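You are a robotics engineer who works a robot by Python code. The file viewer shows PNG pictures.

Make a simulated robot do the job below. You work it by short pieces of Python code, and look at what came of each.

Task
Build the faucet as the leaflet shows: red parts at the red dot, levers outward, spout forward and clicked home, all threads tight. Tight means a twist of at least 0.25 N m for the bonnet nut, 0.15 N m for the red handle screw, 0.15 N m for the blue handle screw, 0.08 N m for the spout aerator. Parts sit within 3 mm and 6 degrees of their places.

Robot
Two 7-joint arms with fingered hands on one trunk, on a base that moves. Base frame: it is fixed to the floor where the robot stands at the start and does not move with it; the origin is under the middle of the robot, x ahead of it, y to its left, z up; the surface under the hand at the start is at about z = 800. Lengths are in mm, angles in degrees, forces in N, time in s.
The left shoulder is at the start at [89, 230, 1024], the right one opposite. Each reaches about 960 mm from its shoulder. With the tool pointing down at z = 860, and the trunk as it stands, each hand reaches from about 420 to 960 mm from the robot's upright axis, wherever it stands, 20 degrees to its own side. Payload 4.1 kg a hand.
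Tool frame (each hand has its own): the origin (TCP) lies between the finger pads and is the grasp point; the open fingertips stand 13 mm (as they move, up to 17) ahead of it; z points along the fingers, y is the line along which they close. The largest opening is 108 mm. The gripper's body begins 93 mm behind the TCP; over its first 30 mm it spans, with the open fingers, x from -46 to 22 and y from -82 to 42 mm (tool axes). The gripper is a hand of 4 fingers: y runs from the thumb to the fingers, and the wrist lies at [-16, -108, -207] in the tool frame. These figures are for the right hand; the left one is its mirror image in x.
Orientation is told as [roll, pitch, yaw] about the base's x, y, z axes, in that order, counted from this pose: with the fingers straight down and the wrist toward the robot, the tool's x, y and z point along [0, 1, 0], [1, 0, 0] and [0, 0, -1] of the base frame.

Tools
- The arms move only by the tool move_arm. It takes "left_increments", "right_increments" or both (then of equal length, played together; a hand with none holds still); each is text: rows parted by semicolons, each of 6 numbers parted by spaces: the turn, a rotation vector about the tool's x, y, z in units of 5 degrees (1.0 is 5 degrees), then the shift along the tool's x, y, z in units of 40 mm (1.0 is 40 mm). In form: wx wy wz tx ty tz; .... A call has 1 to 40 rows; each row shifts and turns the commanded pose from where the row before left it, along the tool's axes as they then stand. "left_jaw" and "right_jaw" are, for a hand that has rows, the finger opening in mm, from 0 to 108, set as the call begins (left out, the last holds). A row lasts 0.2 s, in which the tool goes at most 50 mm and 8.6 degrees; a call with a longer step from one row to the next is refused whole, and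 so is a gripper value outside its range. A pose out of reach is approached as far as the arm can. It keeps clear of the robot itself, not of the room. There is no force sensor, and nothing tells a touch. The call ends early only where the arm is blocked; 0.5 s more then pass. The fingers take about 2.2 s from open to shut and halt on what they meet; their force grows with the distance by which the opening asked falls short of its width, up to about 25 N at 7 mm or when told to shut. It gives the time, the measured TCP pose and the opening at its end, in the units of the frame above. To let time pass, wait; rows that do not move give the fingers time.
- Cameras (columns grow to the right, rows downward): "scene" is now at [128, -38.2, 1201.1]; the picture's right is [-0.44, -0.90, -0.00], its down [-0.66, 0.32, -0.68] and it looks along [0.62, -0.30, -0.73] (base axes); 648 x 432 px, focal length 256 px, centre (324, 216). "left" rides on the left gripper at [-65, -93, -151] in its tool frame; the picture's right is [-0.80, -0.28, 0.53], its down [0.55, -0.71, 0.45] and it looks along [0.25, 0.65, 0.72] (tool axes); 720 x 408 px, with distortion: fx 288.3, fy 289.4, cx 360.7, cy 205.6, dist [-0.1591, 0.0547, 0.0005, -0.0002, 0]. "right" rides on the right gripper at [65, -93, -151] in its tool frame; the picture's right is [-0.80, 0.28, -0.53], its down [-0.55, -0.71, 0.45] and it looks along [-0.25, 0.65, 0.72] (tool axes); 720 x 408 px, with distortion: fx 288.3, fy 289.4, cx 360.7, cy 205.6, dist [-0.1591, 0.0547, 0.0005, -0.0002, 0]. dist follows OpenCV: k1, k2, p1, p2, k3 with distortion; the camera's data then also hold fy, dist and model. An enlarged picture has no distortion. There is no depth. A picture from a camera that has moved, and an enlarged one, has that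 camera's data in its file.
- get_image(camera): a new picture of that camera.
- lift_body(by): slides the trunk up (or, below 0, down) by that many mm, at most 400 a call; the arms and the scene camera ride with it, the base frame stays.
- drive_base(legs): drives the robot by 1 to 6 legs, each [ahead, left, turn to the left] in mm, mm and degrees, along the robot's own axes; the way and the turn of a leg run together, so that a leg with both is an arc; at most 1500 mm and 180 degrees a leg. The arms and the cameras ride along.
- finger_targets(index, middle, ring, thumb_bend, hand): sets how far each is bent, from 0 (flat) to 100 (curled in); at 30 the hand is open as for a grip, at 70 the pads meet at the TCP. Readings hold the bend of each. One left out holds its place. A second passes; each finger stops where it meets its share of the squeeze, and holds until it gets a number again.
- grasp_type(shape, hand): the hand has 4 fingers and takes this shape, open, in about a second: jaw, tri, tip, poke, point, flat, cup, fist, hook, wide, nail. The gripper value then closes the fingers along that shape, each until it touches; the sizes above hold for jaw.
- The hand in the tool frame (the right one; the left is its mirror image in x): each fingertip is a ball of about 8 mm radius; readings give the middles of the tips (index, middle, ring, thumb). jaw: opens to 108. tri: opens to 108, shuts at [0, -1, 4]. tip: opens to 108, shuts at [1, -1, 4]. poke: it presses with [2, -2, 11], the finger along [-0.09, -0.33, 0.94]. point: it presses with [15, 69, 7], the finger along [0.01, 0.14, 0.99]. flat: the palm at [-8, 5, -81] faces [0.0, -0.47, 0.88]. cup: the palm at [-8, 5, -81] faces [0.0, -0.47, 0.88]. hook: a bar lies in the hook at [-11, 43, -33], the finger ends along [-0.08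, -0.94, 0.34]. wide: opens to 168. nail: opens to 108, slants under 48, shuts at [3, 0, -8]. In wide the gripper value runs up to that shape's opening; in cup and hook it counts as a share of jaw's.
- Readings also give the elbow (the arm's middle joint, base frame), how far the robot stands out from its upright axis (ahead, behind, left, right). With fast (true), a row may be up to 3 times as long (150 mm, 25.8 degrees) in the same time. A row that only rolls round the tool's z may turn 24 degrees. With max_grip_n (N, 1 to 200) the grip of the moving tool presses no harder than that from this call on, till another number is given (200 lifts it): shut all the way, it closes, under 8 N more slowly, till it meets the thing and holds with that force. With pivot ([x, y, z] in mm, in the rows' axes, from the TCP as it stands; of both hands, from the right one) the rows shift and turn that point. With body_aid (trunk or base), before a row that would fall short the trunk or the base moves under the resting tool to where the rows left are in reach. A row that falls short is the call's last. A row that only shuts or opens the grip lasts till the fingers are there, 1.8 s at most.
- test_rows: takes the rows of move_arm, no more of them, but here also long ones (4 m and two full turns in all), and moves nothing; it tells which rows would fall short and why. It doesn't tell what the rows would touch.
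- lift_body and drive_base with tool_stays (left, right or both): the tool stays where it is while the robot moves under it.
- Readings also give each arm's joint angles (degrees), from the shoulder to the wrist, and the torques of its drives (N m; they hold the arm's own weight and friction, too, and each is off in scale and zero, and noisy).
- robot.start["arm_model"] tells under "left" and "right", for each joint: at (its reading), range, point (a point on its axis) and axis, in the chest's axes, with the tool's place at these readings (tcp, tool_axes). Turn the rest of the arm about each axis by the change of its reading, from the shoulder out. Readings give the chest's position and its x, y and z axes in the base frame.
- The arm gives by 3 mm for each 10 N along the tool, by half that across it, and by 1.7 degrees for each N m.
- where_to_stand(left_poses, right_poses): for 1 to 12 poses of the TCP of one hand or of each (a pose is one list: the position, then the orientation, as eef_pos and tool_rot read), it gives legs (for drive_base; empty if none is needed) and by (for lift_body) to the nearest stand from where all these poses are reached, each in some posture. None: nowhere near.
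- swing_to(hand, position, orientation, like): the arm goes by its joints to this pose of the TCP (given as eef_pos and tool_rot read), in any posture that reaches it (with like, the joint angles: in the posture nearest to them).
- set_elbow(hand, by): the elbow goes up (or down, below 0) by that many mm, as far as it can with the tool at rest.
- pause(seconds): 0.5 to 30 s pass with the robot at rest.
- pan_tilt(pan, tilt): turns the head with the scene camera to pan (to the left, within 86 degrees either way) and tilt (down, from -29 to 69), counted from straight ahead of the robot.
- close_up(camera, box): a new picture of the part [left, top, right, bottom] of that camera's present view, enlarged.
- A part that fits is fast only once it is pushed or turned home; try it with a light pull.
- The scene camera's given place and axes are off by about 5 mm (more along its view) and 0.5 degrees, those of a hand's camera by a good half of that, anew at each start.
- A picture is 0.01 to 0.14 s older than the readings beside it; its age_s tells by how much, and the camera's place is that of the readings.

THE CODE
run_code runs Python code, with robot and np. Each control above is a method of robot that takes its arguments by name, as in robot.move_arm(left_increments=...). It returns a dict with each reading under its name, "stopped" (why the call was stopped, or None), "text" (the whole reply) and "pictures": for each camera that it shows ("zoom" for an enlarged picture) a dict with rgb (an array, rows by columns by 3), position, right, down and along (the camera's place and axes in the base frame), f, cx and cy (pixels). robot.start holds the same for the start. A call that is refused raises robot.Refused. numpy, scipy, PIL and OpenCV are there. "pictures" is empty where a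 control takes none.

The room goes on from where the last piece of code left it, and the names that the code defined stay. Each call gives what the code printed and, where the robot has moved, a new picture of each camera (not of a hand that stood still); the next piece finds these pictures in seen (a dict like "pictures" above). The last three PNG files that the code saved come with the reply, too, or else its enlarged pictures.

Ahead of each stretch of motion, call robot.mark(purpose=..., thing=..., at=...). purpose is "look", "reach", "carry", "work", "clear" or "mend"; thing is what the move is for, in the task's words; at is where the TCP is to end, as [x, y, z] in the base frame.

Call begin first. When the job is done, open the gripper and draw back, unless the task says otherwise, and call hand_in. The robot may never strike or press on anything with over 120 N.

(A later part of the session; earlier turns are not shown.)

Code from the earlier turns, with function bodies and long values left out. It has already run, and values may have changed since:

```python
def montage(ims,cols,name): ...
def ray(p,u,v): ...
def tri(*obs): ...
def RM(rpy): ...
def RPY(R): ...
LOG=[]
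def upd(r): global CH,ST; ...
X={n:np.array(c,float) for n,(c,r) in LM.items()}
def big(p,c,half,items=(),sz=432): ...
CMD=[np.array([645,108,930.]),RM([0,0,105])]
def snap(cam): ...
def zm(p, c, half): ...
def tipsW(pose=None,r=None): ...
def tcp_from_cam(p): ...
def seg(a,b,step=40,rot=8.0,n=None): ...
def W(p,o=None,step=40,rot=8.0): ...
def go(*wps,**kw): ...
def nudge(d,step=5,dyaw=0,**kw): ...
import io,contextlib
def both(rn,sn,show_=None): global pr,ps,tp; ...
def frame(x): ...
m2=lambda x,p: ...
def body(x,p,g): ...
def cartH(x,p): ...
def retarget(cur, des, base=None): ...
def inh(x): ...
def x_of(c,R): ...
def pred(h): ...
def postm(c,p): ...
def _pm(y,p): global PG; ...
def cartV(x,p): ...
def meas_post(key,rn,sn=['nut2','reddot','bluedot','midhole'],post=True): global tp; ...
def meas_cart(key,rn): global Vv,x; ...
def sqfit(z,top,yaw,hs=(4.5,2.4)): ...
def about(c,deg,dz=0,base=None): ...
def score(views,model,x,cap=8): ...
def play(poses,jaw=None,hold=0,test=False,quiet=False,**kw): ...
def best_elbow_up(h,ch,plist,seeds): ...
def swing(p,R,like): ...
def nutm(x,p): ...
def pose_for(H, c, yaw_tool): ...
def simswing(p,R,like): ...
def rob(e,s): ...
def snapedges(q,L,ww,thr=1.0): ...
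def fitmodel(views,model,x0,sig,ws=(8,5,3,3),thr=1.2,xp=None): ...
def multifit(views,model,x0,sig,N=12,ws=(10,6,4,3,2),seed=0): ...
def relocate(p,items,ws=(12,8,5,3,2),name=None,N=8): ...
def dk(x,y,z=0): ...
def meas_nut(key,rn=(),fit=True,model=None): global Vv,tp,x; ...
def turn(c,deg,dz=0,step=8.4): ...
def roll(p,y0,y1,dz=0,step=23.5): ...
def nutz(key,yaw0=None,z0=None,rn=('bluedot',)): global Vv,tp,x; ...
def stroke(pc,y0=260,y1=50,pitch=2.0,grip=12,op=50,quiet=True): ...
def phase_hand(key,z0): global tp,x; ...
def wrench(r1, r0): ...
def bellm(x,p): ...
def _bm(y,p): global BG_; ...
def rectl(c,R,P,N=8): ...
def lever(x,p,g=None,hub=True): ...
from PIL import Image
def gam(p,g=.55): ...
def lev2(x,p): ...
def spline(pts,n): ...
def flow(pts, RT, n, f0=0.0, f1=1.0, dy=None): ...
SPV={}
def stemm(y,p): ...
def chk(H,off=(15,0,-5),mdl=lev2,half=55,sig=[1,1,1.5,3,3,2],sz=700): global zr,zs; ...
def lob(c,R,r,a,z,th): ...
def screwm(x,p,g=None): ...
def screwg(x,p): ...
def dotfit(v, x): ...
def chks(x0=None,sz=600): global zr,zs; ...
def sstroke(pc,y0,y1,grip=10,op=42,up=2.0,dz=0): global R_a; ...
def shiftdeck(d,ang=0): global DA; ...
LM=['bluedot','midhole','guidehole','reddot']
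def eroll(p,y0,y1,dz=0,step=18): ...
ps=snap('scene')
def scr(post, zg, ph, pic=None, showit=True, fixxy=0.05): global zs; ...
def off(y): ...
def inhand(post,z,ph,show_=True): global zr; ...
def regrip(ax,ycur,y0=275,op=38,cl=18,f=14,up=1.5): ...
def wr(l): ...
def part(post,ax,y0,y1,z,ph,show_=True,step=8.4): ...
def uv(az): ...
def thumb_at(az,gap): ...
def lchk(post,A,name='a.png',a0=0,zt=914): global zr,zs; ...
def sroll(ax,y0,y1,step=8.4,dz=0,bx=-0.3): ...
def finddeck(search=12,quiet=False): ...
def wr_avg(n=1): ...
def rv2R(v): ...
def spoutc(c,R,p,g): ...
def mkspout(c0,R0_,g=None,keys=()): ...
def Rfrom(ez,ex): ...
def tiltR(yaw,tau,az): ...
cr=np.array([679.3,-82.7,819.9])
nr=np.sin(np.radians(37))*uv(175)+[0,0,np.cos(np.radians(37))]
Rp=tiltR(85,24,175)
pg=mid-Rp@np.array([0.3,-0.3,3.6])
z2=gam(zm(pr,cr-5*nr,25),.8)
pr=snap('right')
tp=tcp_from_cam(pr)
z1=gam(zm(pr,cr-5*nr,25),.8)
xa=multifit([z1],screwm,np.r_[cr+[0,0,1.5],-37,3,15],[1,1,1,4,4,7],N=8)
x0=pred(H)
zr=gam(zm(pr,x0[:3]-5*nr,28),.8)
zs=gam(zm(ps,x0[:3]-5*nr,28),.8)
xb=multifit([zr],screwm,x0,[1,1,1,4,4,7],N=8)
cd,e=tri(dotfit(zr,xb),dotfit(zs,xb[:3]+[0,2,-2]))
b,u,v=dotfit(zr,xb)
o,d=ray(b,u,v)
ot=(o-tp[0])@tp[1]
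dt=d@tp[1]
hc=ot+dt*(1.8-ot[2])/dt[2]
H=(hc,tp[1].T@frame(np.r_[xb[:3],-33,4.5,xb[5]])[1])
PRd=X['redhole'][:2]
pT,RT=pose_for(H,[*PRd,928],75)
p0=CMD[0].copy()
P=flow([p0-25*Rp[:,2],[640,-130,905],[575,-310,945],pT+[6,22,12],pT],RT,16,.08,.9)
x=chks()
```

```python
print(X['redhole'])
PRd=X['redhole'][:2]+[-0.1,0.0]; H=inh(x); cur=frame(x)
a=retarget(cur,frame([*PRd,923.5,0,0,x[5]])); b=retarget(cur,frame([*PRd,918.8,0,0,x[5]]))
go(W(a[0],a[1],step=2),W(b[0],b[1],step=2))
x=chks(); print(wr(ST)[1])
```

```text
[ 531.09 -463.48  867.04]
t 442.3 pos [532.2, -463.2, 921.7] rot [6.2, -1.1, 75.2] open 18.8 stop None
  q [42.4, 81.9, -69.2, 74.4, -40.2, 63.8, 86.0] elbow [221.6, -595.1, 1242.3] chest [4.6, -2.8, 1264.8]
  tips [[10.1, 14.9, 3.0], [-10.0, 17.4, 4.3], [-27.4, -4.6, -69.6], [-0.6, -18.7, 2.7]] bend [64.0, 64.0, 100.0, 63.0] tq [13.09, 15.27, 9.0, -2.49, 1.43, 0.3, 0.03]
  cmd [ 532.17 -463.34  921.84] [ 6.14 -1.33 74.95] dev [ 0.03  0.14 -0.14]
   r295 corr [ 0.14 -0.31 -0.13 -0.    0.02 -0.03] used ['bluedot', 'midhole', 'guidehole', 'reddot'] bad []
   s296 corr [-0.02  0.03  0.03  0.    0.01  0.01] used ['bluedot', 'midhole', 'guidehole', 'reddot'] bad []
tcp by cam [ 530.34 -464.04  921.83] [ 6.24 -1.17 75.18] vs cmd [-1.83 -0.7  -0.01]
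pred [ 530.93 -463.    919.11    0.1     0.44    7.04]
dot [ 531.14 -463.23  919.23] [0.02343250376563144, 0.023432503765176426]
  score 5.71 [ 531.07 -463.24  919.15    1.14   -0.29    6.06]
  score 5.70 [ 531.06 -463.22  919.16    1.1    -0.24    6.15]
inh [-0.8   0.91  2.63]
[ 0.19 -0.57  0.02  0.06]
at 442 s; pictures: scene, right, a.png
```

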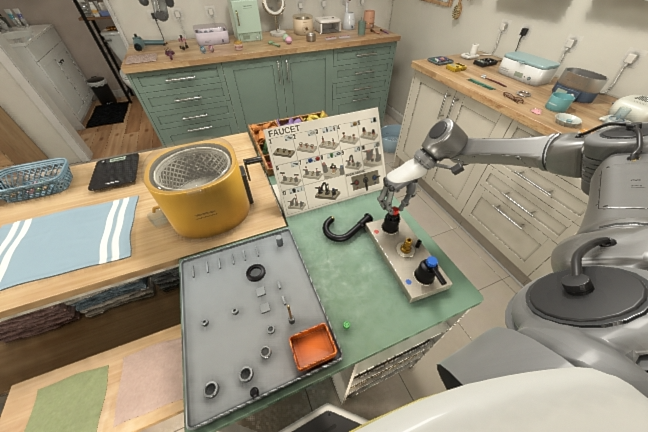

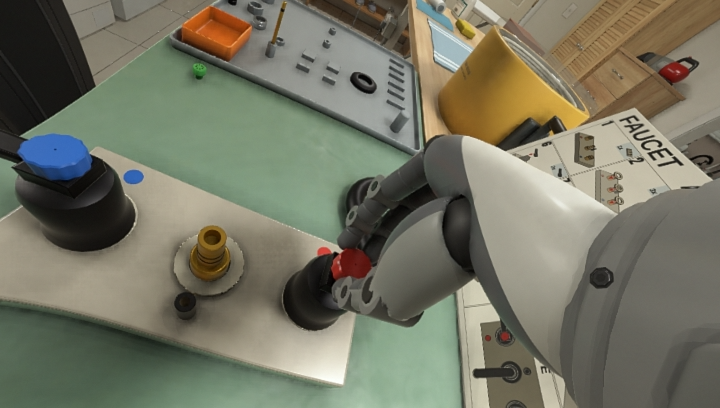

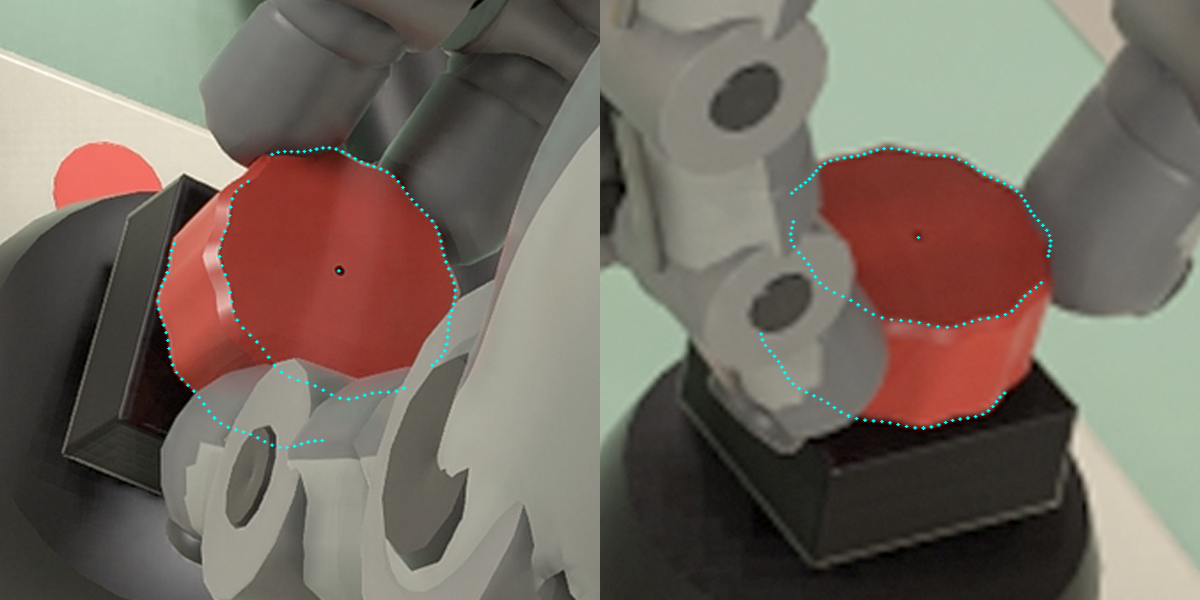

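```python
H=inh(x)
nudge([0,-0.1,-2.9],step=1.5,quiet=True)
robot.mark(purpose='work',thing='red handle screw',at=[*PRd.round(1),916])
play(turn(CMD[0]+[0.2,0.2,0],-16,-0.1,step=8))
x=chks(np.r_[PRd,917,0,0,x[5]-16]); print(wr(ST)[1])
```

```text
t 444.1 pos [531.2, -464.0, 920.5] rot [6.4, -1.5, 59.0] open 18.2 stop None
  q [37.9, 85.8, -68.0, 81.2, -37.1, 50.1, 96.7] elbow [197.2, -604.1, 1253.9] chest [4.4, -3.5, 1266.2]
  tips [[10.0, 15.5, 4.1], [-9.8, 16.3, 3.6], [-27.0, -5.5, -70.3], [-0.6, -18.7, 2.7]] bend [64.0, 64.0, 100.0, 63.0] tq [12.75, 15.68, 9.82, -3.05, 1.41, -0.4, -0.17]
  cmd [ 532.12 -463.38  918.84] [ 6.14 -1.33 58.95] dev [-0.92 -0.62  1.66]
   r297 corr [ 1.2   0.2   0.02  0.04  0.03 -0.1 ] used ['bluedot', 'midhole', 'guidehole', 'reddot'] bad []
   s298 corr [-0.03 -0.04 -0.04 -0.01  0.01  0.01] used ['bluedot', 'midhole', 'guidehole', 'reddot'] bad []
tcp by cam [ 530.64 -464.32  919.4 ] [ 6.29 -1.56 59.04] vs cmd [-1.48 -0.94  0.55]
pred [ 530.99 -463.48  917.      0.      0.     -9.94]
dot [ 531.16 -463.6   916.71] [0.013480266733029484, 0.01348026673302319]
  score 6.13 [ 531.17 -463.62  916.53    1.17   -0.41   -8.8 ]
  score 6.13 [ 531.16 -463.61  916.55    1.11   -0.44   -8.85]
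inh [-0.41  0.8   2.86]
[-2.52  0.48 -0.01 -0.08]
at 444 s; pictures: scene, right, a.png
```

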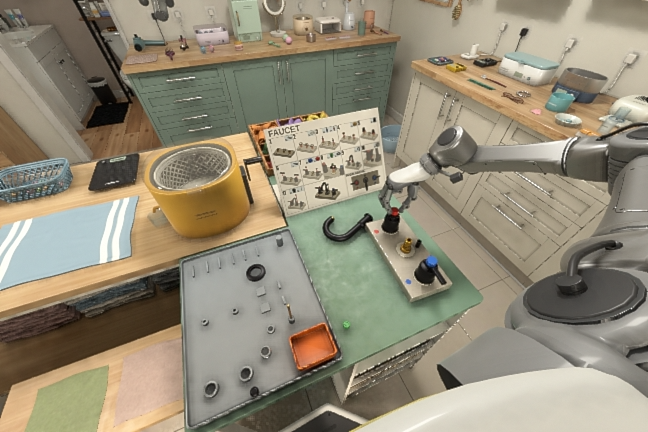

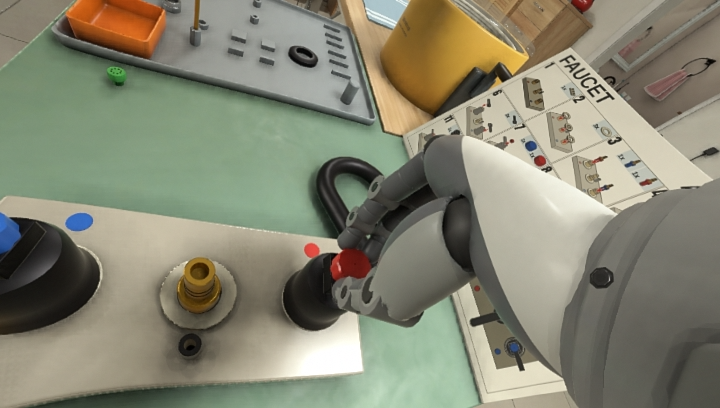

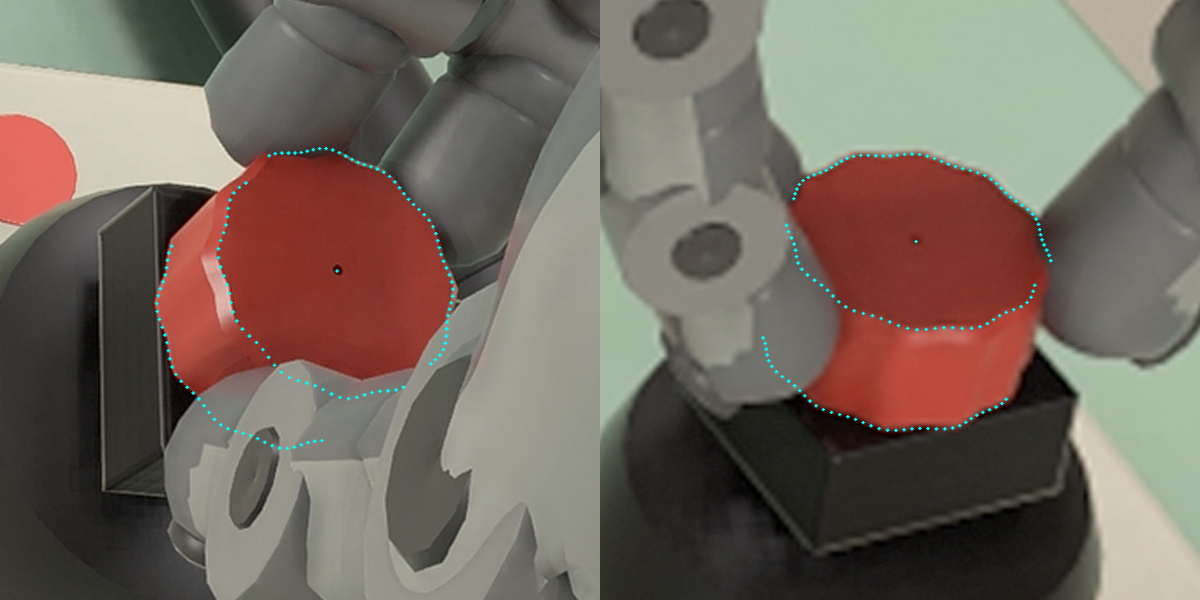

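```python
OFF={'y':[60,75,140,210,280],'x':[-1.5,-1.5,-.3,.8,1.2],'v':[-.8,-.8,-1,-.6,.6]}
def off(y): return np.array([np.interp(y,OFF['y'],OFF['x']),np.interp(y,OFF['y'],OFF['v']),0])
def sroll(ax,y0,y1,step=8.4,dz=0,bx=0.5):
    n=int(np.ceil(abs(y1-y0)/step)); ys=[y0+(y1-y0)*k/n for k in range(1,n+1)]
    return [(ax-off(y)+[0,0,dz*(k+1)/n]-bx*RM([0,0,y])[:,0],RM([0,0,y])) for k,y in enumerate(ys)]
def regrip(ax,ycur,y0=280,op=36,cl=17.5,f=15,up=1.5,hold=2):
    R1=RM([0,0,y0]); p1=ax-off(y0)-.5*R1[:,0]; pu=p1+[0,0,up]
    play([tuple(CMD)]+seg(tuple(CMD),(pu,RM([0,0,ycur])))+roll(pu,ycur,y0)+[(p1,R1)],jaw=op,quiet=True)
    play([],jaw=cl,hold=hold,max_grip_n=f,quiet=True)
def part(post,ax,y0,y1,z,ph,show_=True,step=8.4):
    play(sroll(ax,y0,y1,step),quiet=True); e,w,s=wr(ST); m=finddeck()
    with contextlib.redirect_stdout(io.StringIO()): xa=inhand(post,z,ph-(y0-y1),show_)
    lag=(xa[5]-(ph-(y0-y1))+6)%30-6; h=inh(xa)[0]
    print('yaw',y1,'rot',ST['right_tool_rot'],'LAG %.1f'%lag,'in hand',h.round(2),'z %.2f'%xa[2],'F',w[:2].round(1),'Mz %.2f'%w[3],'open',ST['right_opening'],'t',ST['time_s'],'cam-cmd',(tp[0]-CMD[0]).round(1))
    ok=(m is None or np.abs(m[0]).max()<.5) and abs(h[0])<2.2 and abs(lag)<9 and np.abs(w[:2]).max()<6
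    return xa,ok
ax=np.r_[X['redhole'][:2],917.3]
regrip(ax,59)
with contextlib.redirect_stdout(io.StringIO()): xa=inhand('redhole',916.6,x[5],False)
print(inh(xa)[0],xa[5]%30,x[5]%30,wr(ST)[1],tp[0]-CMD[0]); ycur=280
for y1 in (210,140,60):
    xa,ok=part('redhole',ax,ycur,y1,xa[2]-.2,xa[5]); ycur=y1
    if not ok: break
```

```text
[2.41 0.87 0.36] 21.539139914586766 21.197458510913325 [ 0.32  2.17 -0.02  0.01] [-0.92  1.06 -0.13]
deck moved [-0.  0.] turn 0.09 n 4 res 0.07
yaw 210 rot [-0.2, 0.0, -149.8] LAG 3.7 in hand [1.71 0.69 0.54] z 916.61 F [0.9 0.9] Mz 0.02 open 18.8 t 452.2 cam-cmd [ 0.8  0.7 -0.1]
deck moved [0.06 0.15] turn 0.07 n 4 res 0.11
yaw 140 rot [0.2, -0.1, 140.1] LAG 3.2 in hand [0.74 0.2  0.65] z 916.45 F [0.8 0.2] Mz -0.03 open 19.9 t 454.6 cam-cmd [-0.  -1.  -0.2]
deck moved [0.08 0.05] turn 0.11 n 4 res 0.07
yaw 60 rot [0.4, 0.1, 59.8] LAG 1.9 in hand [0.56 0.16 1.27] z 916.19 F [-1.   1.4] Mz 0.00 open 18.2 t 457.1 cam-cmd [-1.6 -0.8  0.2]
at 457 s; pictures: scene, right, a.png
```

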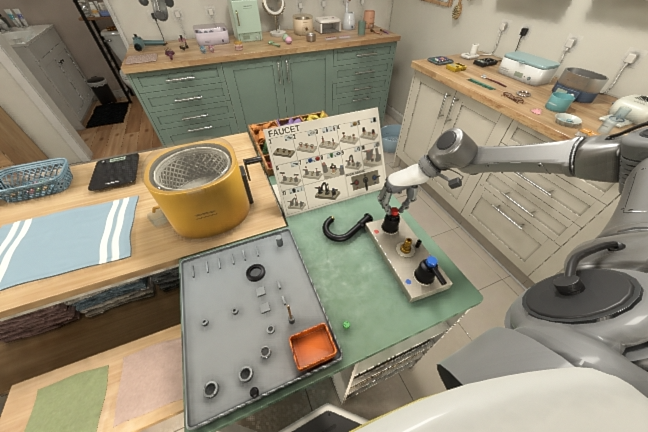

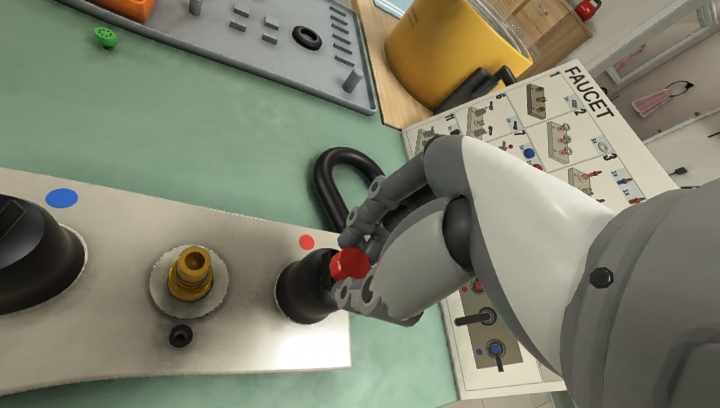

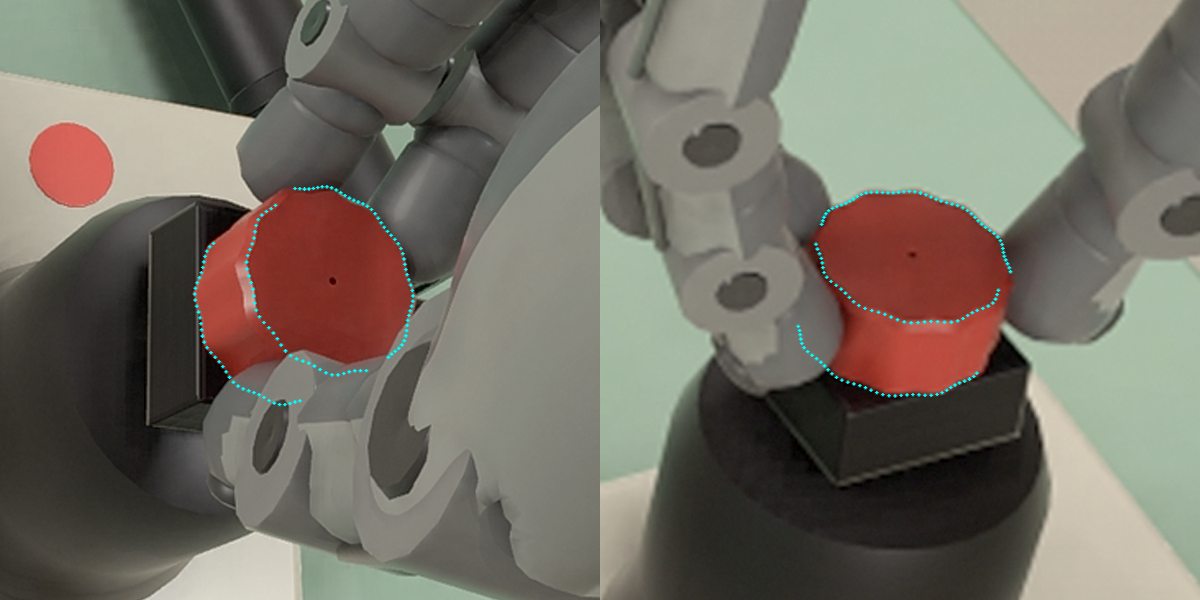

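```python
OFF={'y':[60,75,140,210,280],'x':[-1.6,-1.5,-.1,.7,-.3],'v':[-.8,-.8,-1,.4,.9]}
zt,y=scr('redhole',916.1,0,ps); tot=16+211
for k,zc in enumerate((917.1,916.9,916.7)):
    ax[2]=zc; regrip(ax,60); ycur=280
    for y1 in (165,60):
        ph=xa[5]; xa,ok=part('redhole',ax,ycur,y1,xa[2]-.3,xa[5]); tot+=ycur-y1-((xa[5]-(ph-(ycur-y1))+6)%30-6); ycur=y1
        if not ok: break
    if not ok: break
    zt,y=scr('redhole',xa[2],0,ps); print('total',tot)
```

```text
dot on axis z 916.18, sideways 0.06; phase 20.0 (score 7.1)
deck moved [0.07 0.01] turn 0.03 n 4 res 0.11
yaw 165 rot [0.3, -0.1, 165.0] LAG 7.3 in hand [0.18 0.49 1.46] z 915.87 F [ 0.8 -1.4] Mz 0.02 open 18.6 t 466.3 cam-cmd [ 0.3 -1.1  0.2]
deck moved [0.07 0.08] turn 0.09 n 4 res 0.14
yaw 60 rot [0.1, 0.0, 60.0] LAG 4.5 in hand [ 0.6  -0.05  1.91] z 915.51 F [0.5 2.6] Mz -0.03 open 17.8 t 469.7 cam-cmd [-1.5 -0.5  0.3]
dot on axis z 915.75, sideways 0.02; phase 21.4 (score 7.0)
total 435.2312034705366
deck moved [0.04 0.07] turn 0.04 n 4 res 0.13
yaw 165 rot [0.0, 0.0, 165.0] LAG 1.7 in hand [0.33 1.22 1.26] z 915.23 F [0. 3.] Mz -0.16 open 21.1 t 478.5 cam-cmd [ 1.1 -1.1 -0.4]
deck moved [0.09 0.18] turn 0.06 n 4 res 0.04
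yaw 60 rot [0.2, -0.3, 59.9] LAG 1.3 in hand [0.75 0.62 1.49] z 914.85 F [-1.9  3.7] Mz -0.02 open 19.9 t 481.7 cam-cmd [-1.7 -1.5 -0.6]
dot on axis z 915.06, sideways 0.03; phase 14.2 (score 6.8)
total 652.209916216631
deck moved [0.03 0.03] turn 0.09 n 4 res 0.07
yaw 165 rot [0.0, -0.3, 164.9] LAG 5.6 in hand [0.34 0.99 1.93] z 914.43 F [1.6 1.8] Mz -0.03 open 20.4 t 491.0 cam-cmd [ 0.8 -1.  -0.3]
deck moved [0.08 0.16] turn 0.09 n 4 res 0.09
yaw 60 rot [0.2, 0.0, 59.7] LAG 2.0 in hand [0.67 0.47 2.51] z 914.21 F [-2.3  3.3] Mz 0.04 open 18.5 t 494.2 cam-cmd [-1.6 -1.3  0. ]
dot on axis z 914.47, sideways 0.01; phase 13.2 (score 6.9)
total 864.6376701360255
at 494 s; pictures: scene, a.png
```

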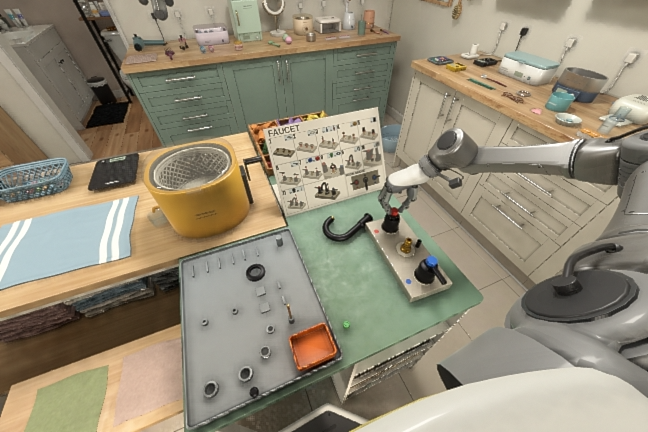

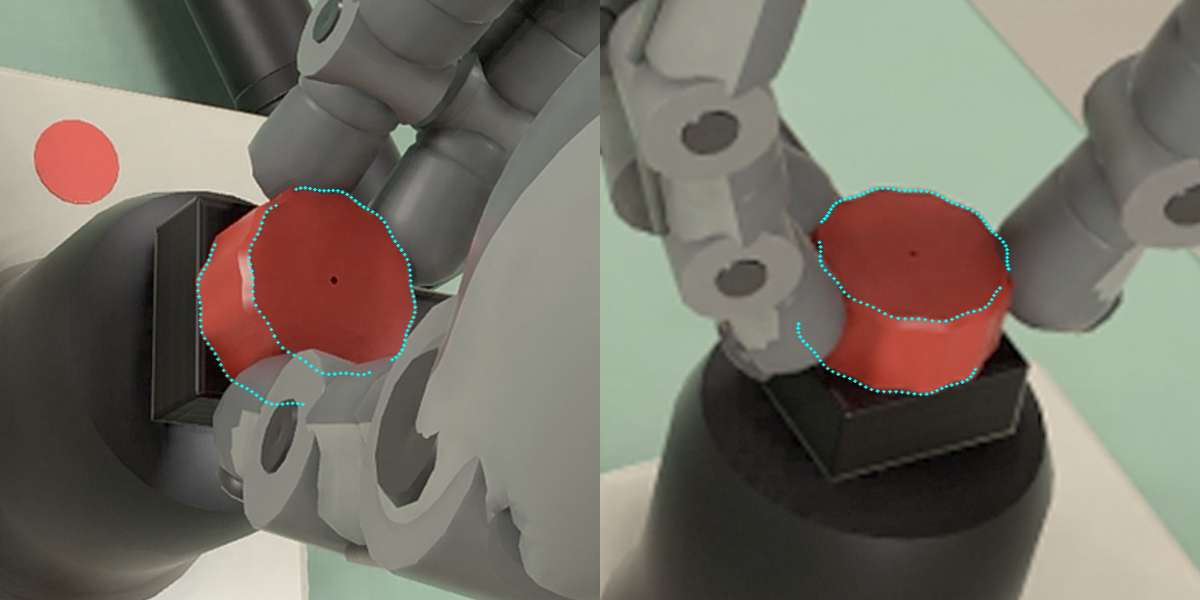

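```python
ax[2]=916.5; R1=RM([0,0,280]); p1=ax-off(280)-.5*R1[:,0]; pu=p1+[0,0,1.5]
play([tuple(CMD),(pu,RM([0,0,60]))]+roll(pu,60,280)+[(p1,R1)],jaw=36,quiet=True)
xl,xs=lchk('redhole',0,a0=-1,zt=914.4)
```

```text
deck moved [-0.04 -0.11] turn 0.04 n 4 res 0.04
   r329 corr [ 0.64  0.13 -0.51  0.   -0.01  0.04] used ['midhole', 'reddot'] bad []
   s330 corr [ 0.05  0.03 -0.04  0.   -0.    0.01] used ['bluedot', 'midhole', 'guidehole', 'reddot'] bad []
tcp by cam [ 531.16 -463.94  916.36] [ -0.17   0.08 -79.97] vs cmd [ 0.26  0.53 -0.14]
  score 3.68 [ 531.61 -463.15  901.66    3.28    0.87   -8.84]
  score 3.67 [ 531.56 -463.19  901.7     3.16    0.67   -8.71]
lever vs deck -2.3
  score 6.69 [ 530.99 -463.49  914.33    0.16   -0.2    13.6 ]
  score 6.69 [ 531.01 -463.48  914.32    0.18   -0.12   13.52]
screw phase vs deck 20.1
at 498 s; pictures: scene, right, a.png
```

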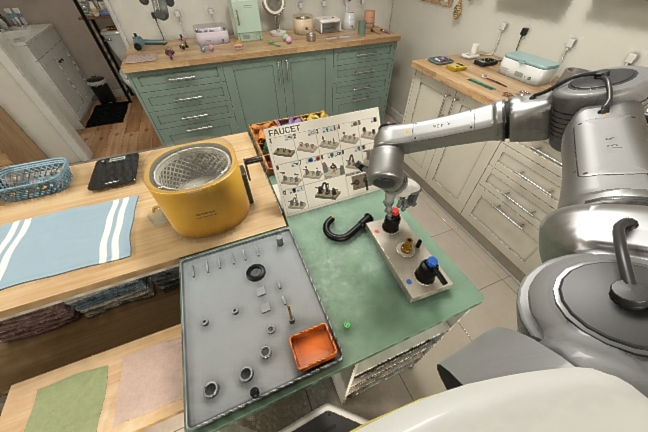

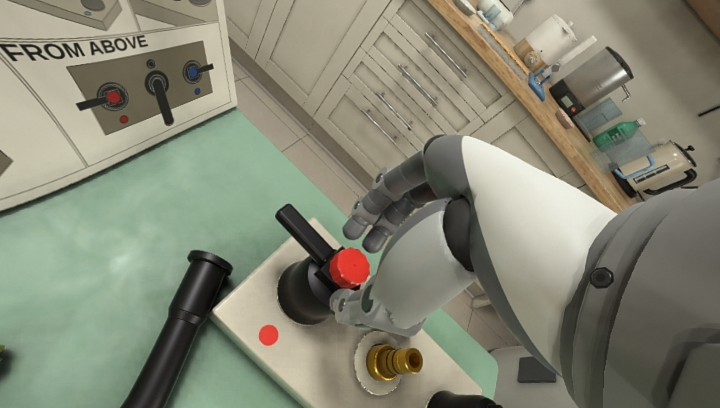

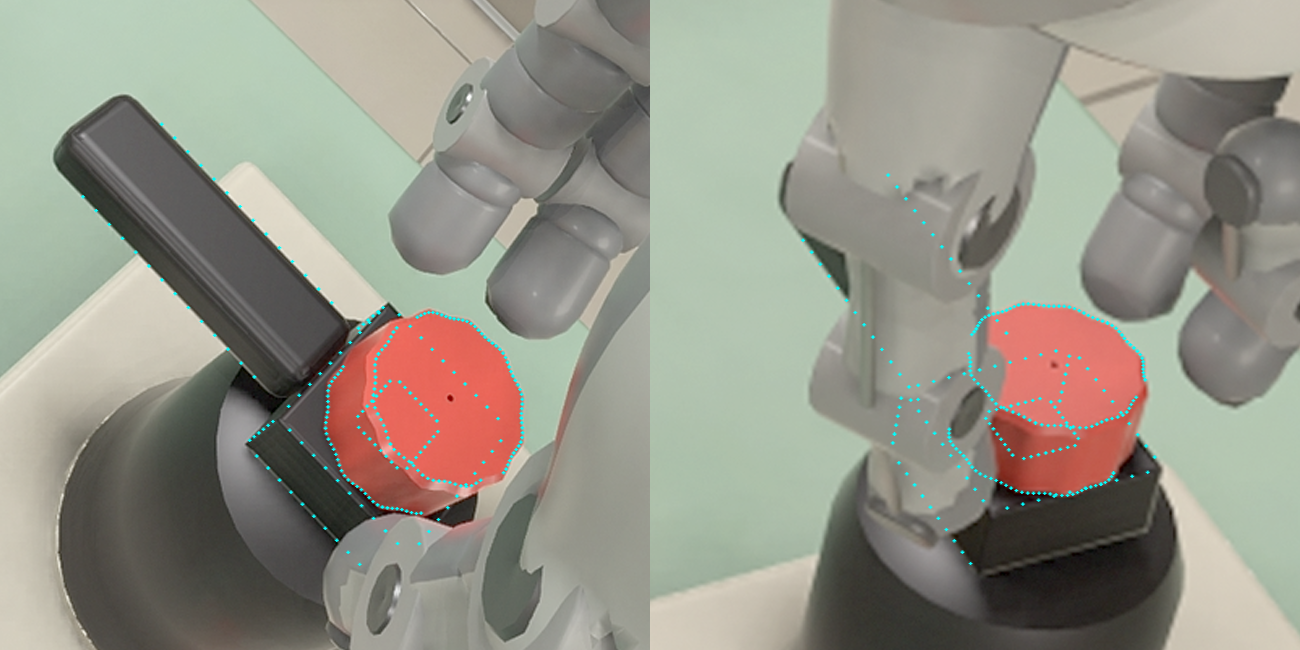

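```python
SPV['r2']=zm(pr,[598,-425,815],48); SPV['r2b']=zm(pr,[590,-385,812],55); SPV['s2']=zm(ps,[630,-370,812],110)
play([],jaw=17.5,hold=2,max_grip_n=15,quiet=True); ycur=280; xa=xs
xa,ok=part('redhole',ax,ycur,130,xa[2]-.4,xa[5]); ycur=130
xl,xs=lchk('redhole',0,a0=-2,zt=914.0)
```

```text
deck moved [-0.    0.11] turn 0.05 n 4 res 0.04
yaw 130 rot [0.0, -0.4, 130.1] LAG 2.5 in hand [0.63 0.56 2.6 ] z 913.95 F [0.9 2.6] Mz -0.01 open 19.7 t 504.0 cam-cmd [ 0.4 -1.4  0. ]
deck moved [-0.01  0.11] turn 0.05 n 4 res 0.04
   r335 corr [-0.23 -0.39  0.06 -0.03  0.   -0.  ] used ['bluedot', 'midhole', 'guidehole'] bad []
   s336 corr [ 0.01 -0.   -0.    0.01  0.01  0.01] used ['bluedot', 'midhole', 'guidehole', 'reddot'] bad []
tcp by cam [ 532.14 -463.6   916.54] [  0.12  -0.44 130.03] vs cmd [ 0.36 -1.41  0.04]
  score 3.78 [ 531.8  -463.37  902.01    1.48    0.65   -8.53]
  score 3.78 [ 531.78 -463.39  902.04    1.49    0.67   -8.51]
lever vs deck -2.0
  score 4.33 [ 531.29 -463.47  913.8     0.34    0.29  -12.61]
  score 4.33 [ 531.27 -463.48  913.83    0.26    0.31  -12.79]
screw phase vs deck 23.9
at 504 s; pictures: scene, right, a.png
```

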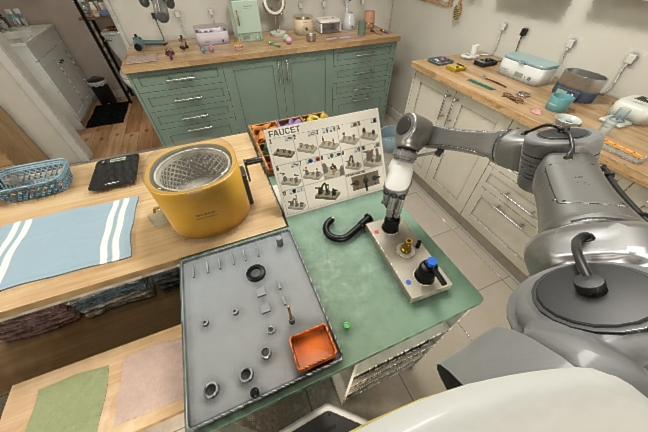

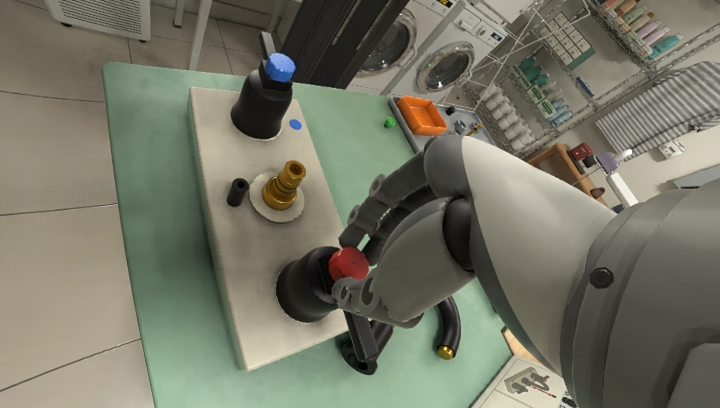

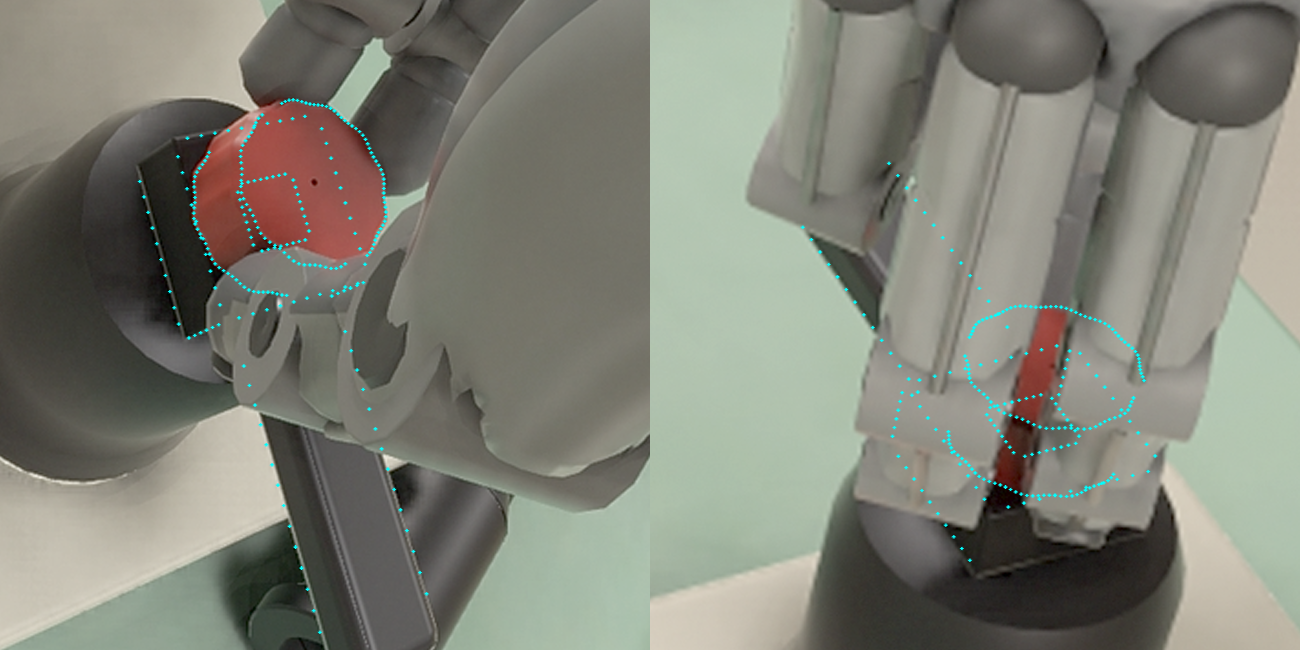

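```python
SPV['r3t']=zm(pr,[666,-323,810],22); SPV['r3']=zm(pr,[625,-375,812],80)
for y1 in (90,68):
    xa,ok=part('redhole',ax,ycur,y1,xa[2]-.08,xa[5],step=7.5); ycur=y1
    if not ok: break
Image.fromarray(gam(SPV['r3t'],.7)['rgb']).save('b.png')
```

```text
deck moved [ 0.03 -0.03] turn 0.10 n 4 res 0.07
yaw 90 rot [0.1, -0.2, 90.2] LAG 3.8 in hand [0.76 0.8  2.26] z 913.84 F [1.8 0.9] Mz -0.01 open 19.1 t 505.7 cam-cmd [-1.  -1.8 -0.4]
deck moved [0.12 0.1 ] turn 0.03 n 4 res 0.15
yaw 68 rot [0.4, 0.0, 68.4] LAG 2.9 in hand [1.37 0.07 2.82] z 913.93 F [-1.1  2.4] Mz -0.04 open 17.7 t 506.8 cam-cmd [-0.8 -1.3  0.2]
at 507 s; pictures: scene, right, a.png, b.png
```

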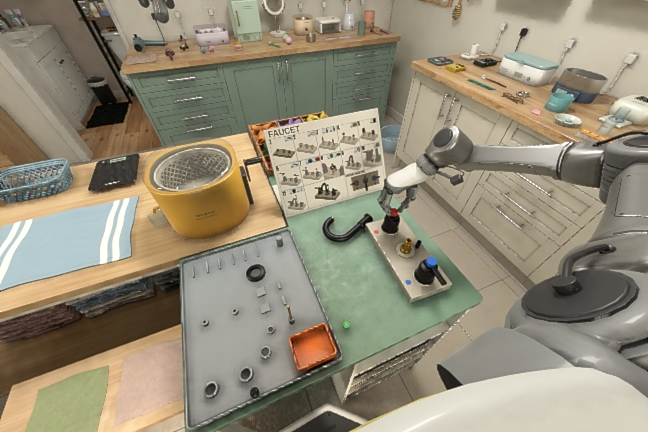

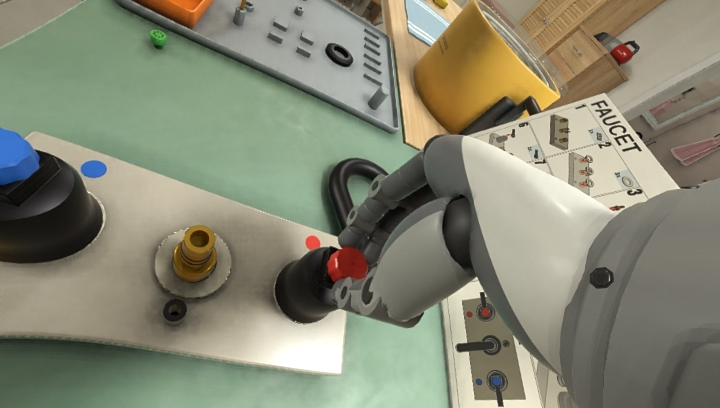

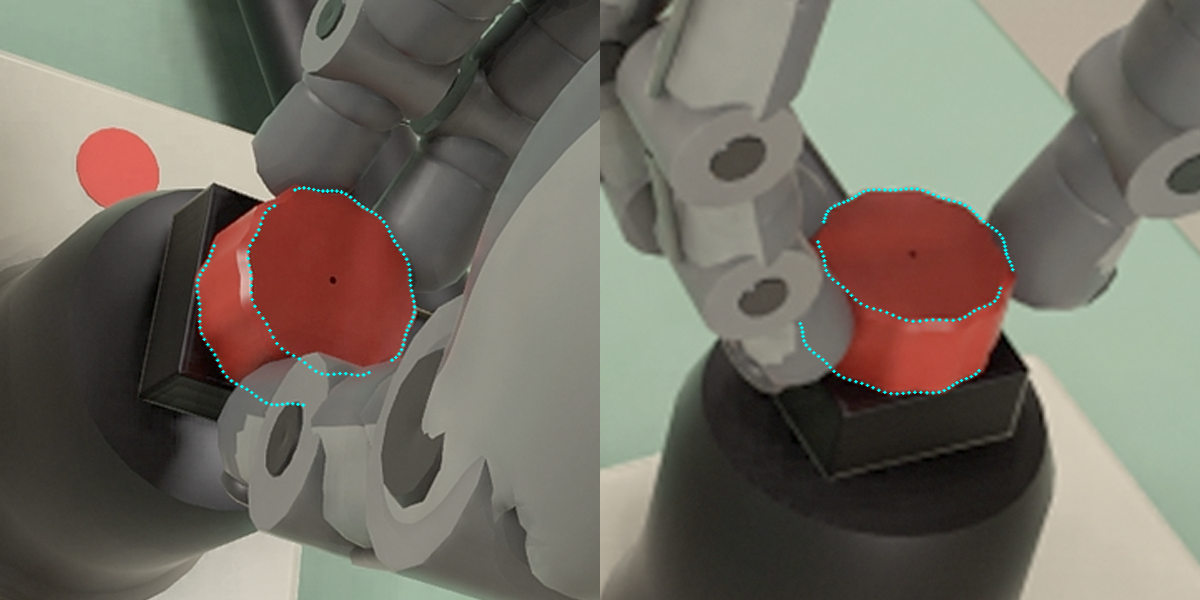

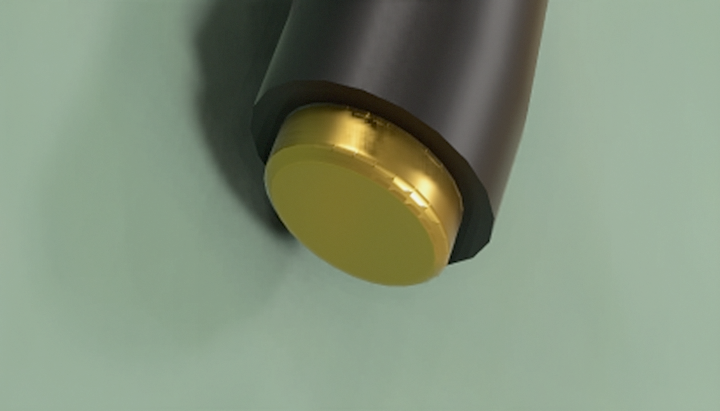

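```python
ax[2]=915.2
regrip(ax,68,y0=134,cl=13.5,f=25,up=2.5,hold=4); ycur=134
with contextlib.redirect_stdout(io.StringIO()): xa=inhand('redhole',913.85,xa[5],False)
print(inh(xa)[0],xa[5]%30,wr(ST)[1])
for y1 in (120,108,96,86,76,66):
    xa,ok=part('redhole',ax,ycur,y1,913.8,xa[5],step=5); ycur=y1; print('   phase',xa[5]%30,wr(ST)[0].round(2))
    if abs(inh(xa)[0][0])>2.2 or wr(ST)[1][3]>.2 or np.abs(wr(ST)[1][:2]).max()>6: break
```

```text
[0.26 1.2  1.98] 22.075512566894616 [ 1.69  2.05 -0.04 -0.01]
deck moved [ 0.13 -0.11] turn 0.04 n 4 res 0.05
yaw 120 rot [0.1, -0.3, 120.0] LAG 0.5 in hand [0.32 1.34 1.95] z 913.86 F [-1.2  0.4] Mz -0.01 open 18.1 t 512.6 cam-cmd [ 0.2 -2.2  0.6]
   phase 8.611661532379742 [ 0.21 -0.17 -0.05]
deck moved [0.08 0.11] turn 0.03 n 4 res 0.14
yaw 108 rot [0.1, -0.2, 108.0] LAG 2.0 in hand [0.44 0.55 1.17] z 913.80 F [-1.1  1.8] Mz 0.01 open 18.3 t 513.7 cam-cmd [-0.7 -1.6 -0.2]
   phase 28.56269775101447 [ 0.38 -0.06 -0.01]
deck moved [ 0.08 -0.11] turn 0.04 n 4 res 0.04
yaw 96 rot [0.5, -0.1, 96.7] LAG 1.9 in hand [-0.12  0.86  1.12] z 913.73 F [-3.2  0.8] Mz 0.14 open 18.2 t 514.8 cam-cmd [-1.7 -1.8 -0.3]
   phase 18.440473310606535 [ 0.45 -0.72  0.  ]
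deck moved [ 0.14 -0.05] turn 0.10 n 4 res 0.09
yaw 86 rot [0.6, 0.0, 86.9] LAG 1.8 in hand [-1.48  1.5   1.5 ] z 913.71 F [-8.1  1.9] Mz 0.26 open 18.2 t 515.7 cam-cmd [-3.4 -2.2  0. ]
   phase 10.245446553155602 [ 0.86 -1.9  -0.08]
at 516 s; pictures: scene, right, a.png
```

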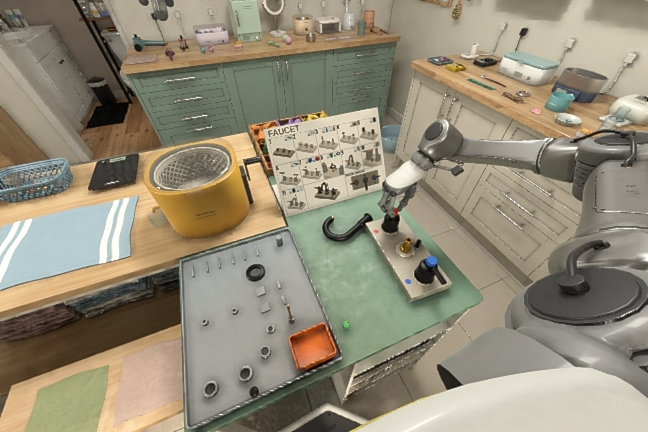

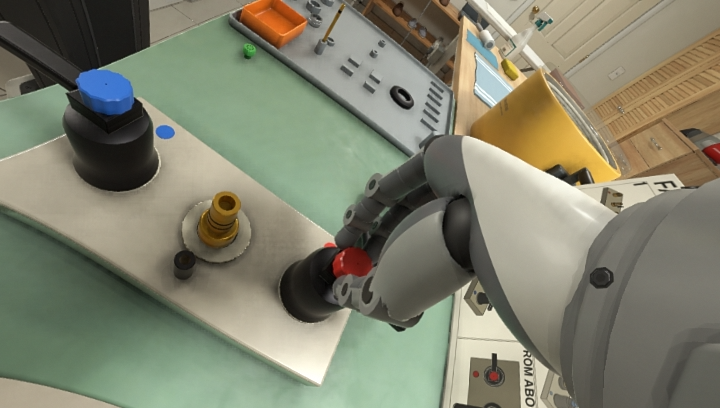

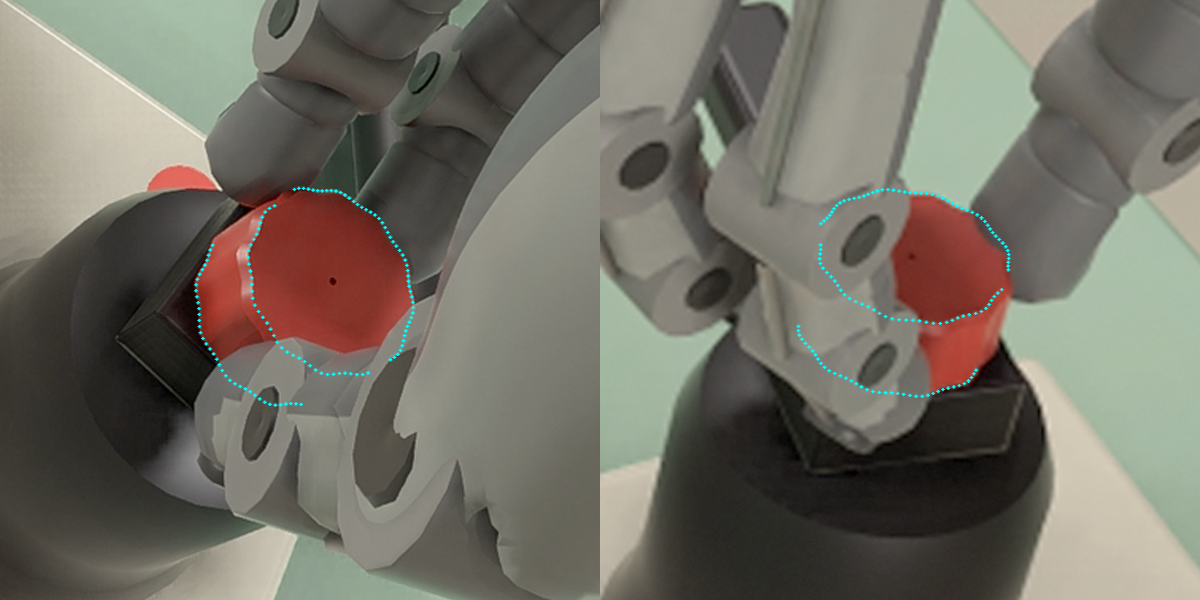

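```python
xl,xs=lchk('redhole',0,a0=-7,zt=913.8,name='b.png')
p0=CMD[0].copy()
play([tuple(CMD),(p0+[0,0,3],RM([0,0,90]))]+roll(p0+[0,0,3],90,130),jaw=36)
xl,xs=lchk('redhole',0,a0=-6,zt=913.8)
```

```text
deck moved [ 0.14 -0.05] turn 0.09 n 4 res 0.08
   r358 corr [ 0.37 -0.22 -0.14 -0.01  0.   -0.04] used ['bluedot', 'midhole', 'guidehole'] bad []
   s359 corr [-0.01  0.03 -0.06  0.    0.01  0.02] used ['bluedot', 'midhole', 'guidehole', 'reddot'] bad []
tcp by cam [ 529.49 -464.92  915.23] [ 0.64  0.07 86.78] vs cmd [-3.36 -2.24  0.03]
  score 3.32 [ 532.12 -463.39  901.28    1.1     0.05  -16.28]
  score 3.31 [ 532.17 -463.32  901.24    0.29    1.31  -17.04]
lever vs deck -9.7
  score 4.84 [ 531.08 -463.5   913.66    0.84    0.39   11.23]
  score 4.84 [ 531.1  -463.51  913.66    0.87    0.38   11.14]
screw phase vs deck 17.8
t 518.0 pos [533.3, -461.8, 918.7] rot [-0.4, -0.2, 129.9] open 35.7 stop None
  q [50.7, 70.9, -67.9, 61.6, -59.0, 94.3, 45.4] elbow [287.0, -559.1, 1215.3] chest [5.8, -0.8, 1265.2]
  tips [[9.1, 24.9, 5.1], [-9.6, 26.3, 5.5], [-26.4, -7.9, -60.1], [-1.9, -25.8, 2.6]] bend [56.0, 57.0, 95.0, 56.0] tq [16.27, 13.39, 8.08, -2.26, 1.43, 0.72, 0.02]
  cmd [ 532.85 -462.68  918.2 ] [  0.   0. 130.] dev [0.45 0.88 0.5 ]
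deck moved [-0.19 -0.13] turn 0.03 n 4 res 0.15
   r361 corr [-0.02 -0.72 -0.62 -0.03  0.02  0.03] used ['bluedot', 'midhole', 'guidehole'] bad []
   s362 corr [ 0.09  0.06 -0.03  0.01 -0.01  0.01] used ['bluedot', 'midhole', 'guidehole', 'reddot'] bad []
tcp by cam [ 533.16 -463.78  918.7 ] [ -0.4   -0.16 129.89] vs cmd [ 0.31 -1.1   0.5 ]
  score 3.28 [ 531.19 -463.44  901.59   -0.85   -0.14  -15.89]
  score 3.24 [ 531.21 -463.45  901.6    -0.58   -0.19  -15.68]
lever vs deck -9.3
  score 4.75 [ 531.26 -463.53  913.8     0.37    0.38   10.63]
  score 4.74 [ 531.26 -463.54  913.82    0.36    0.4    10.51]
screw phase vs deck 17.2
at 518 s; pictures: scene, right, b.png, a.png
```

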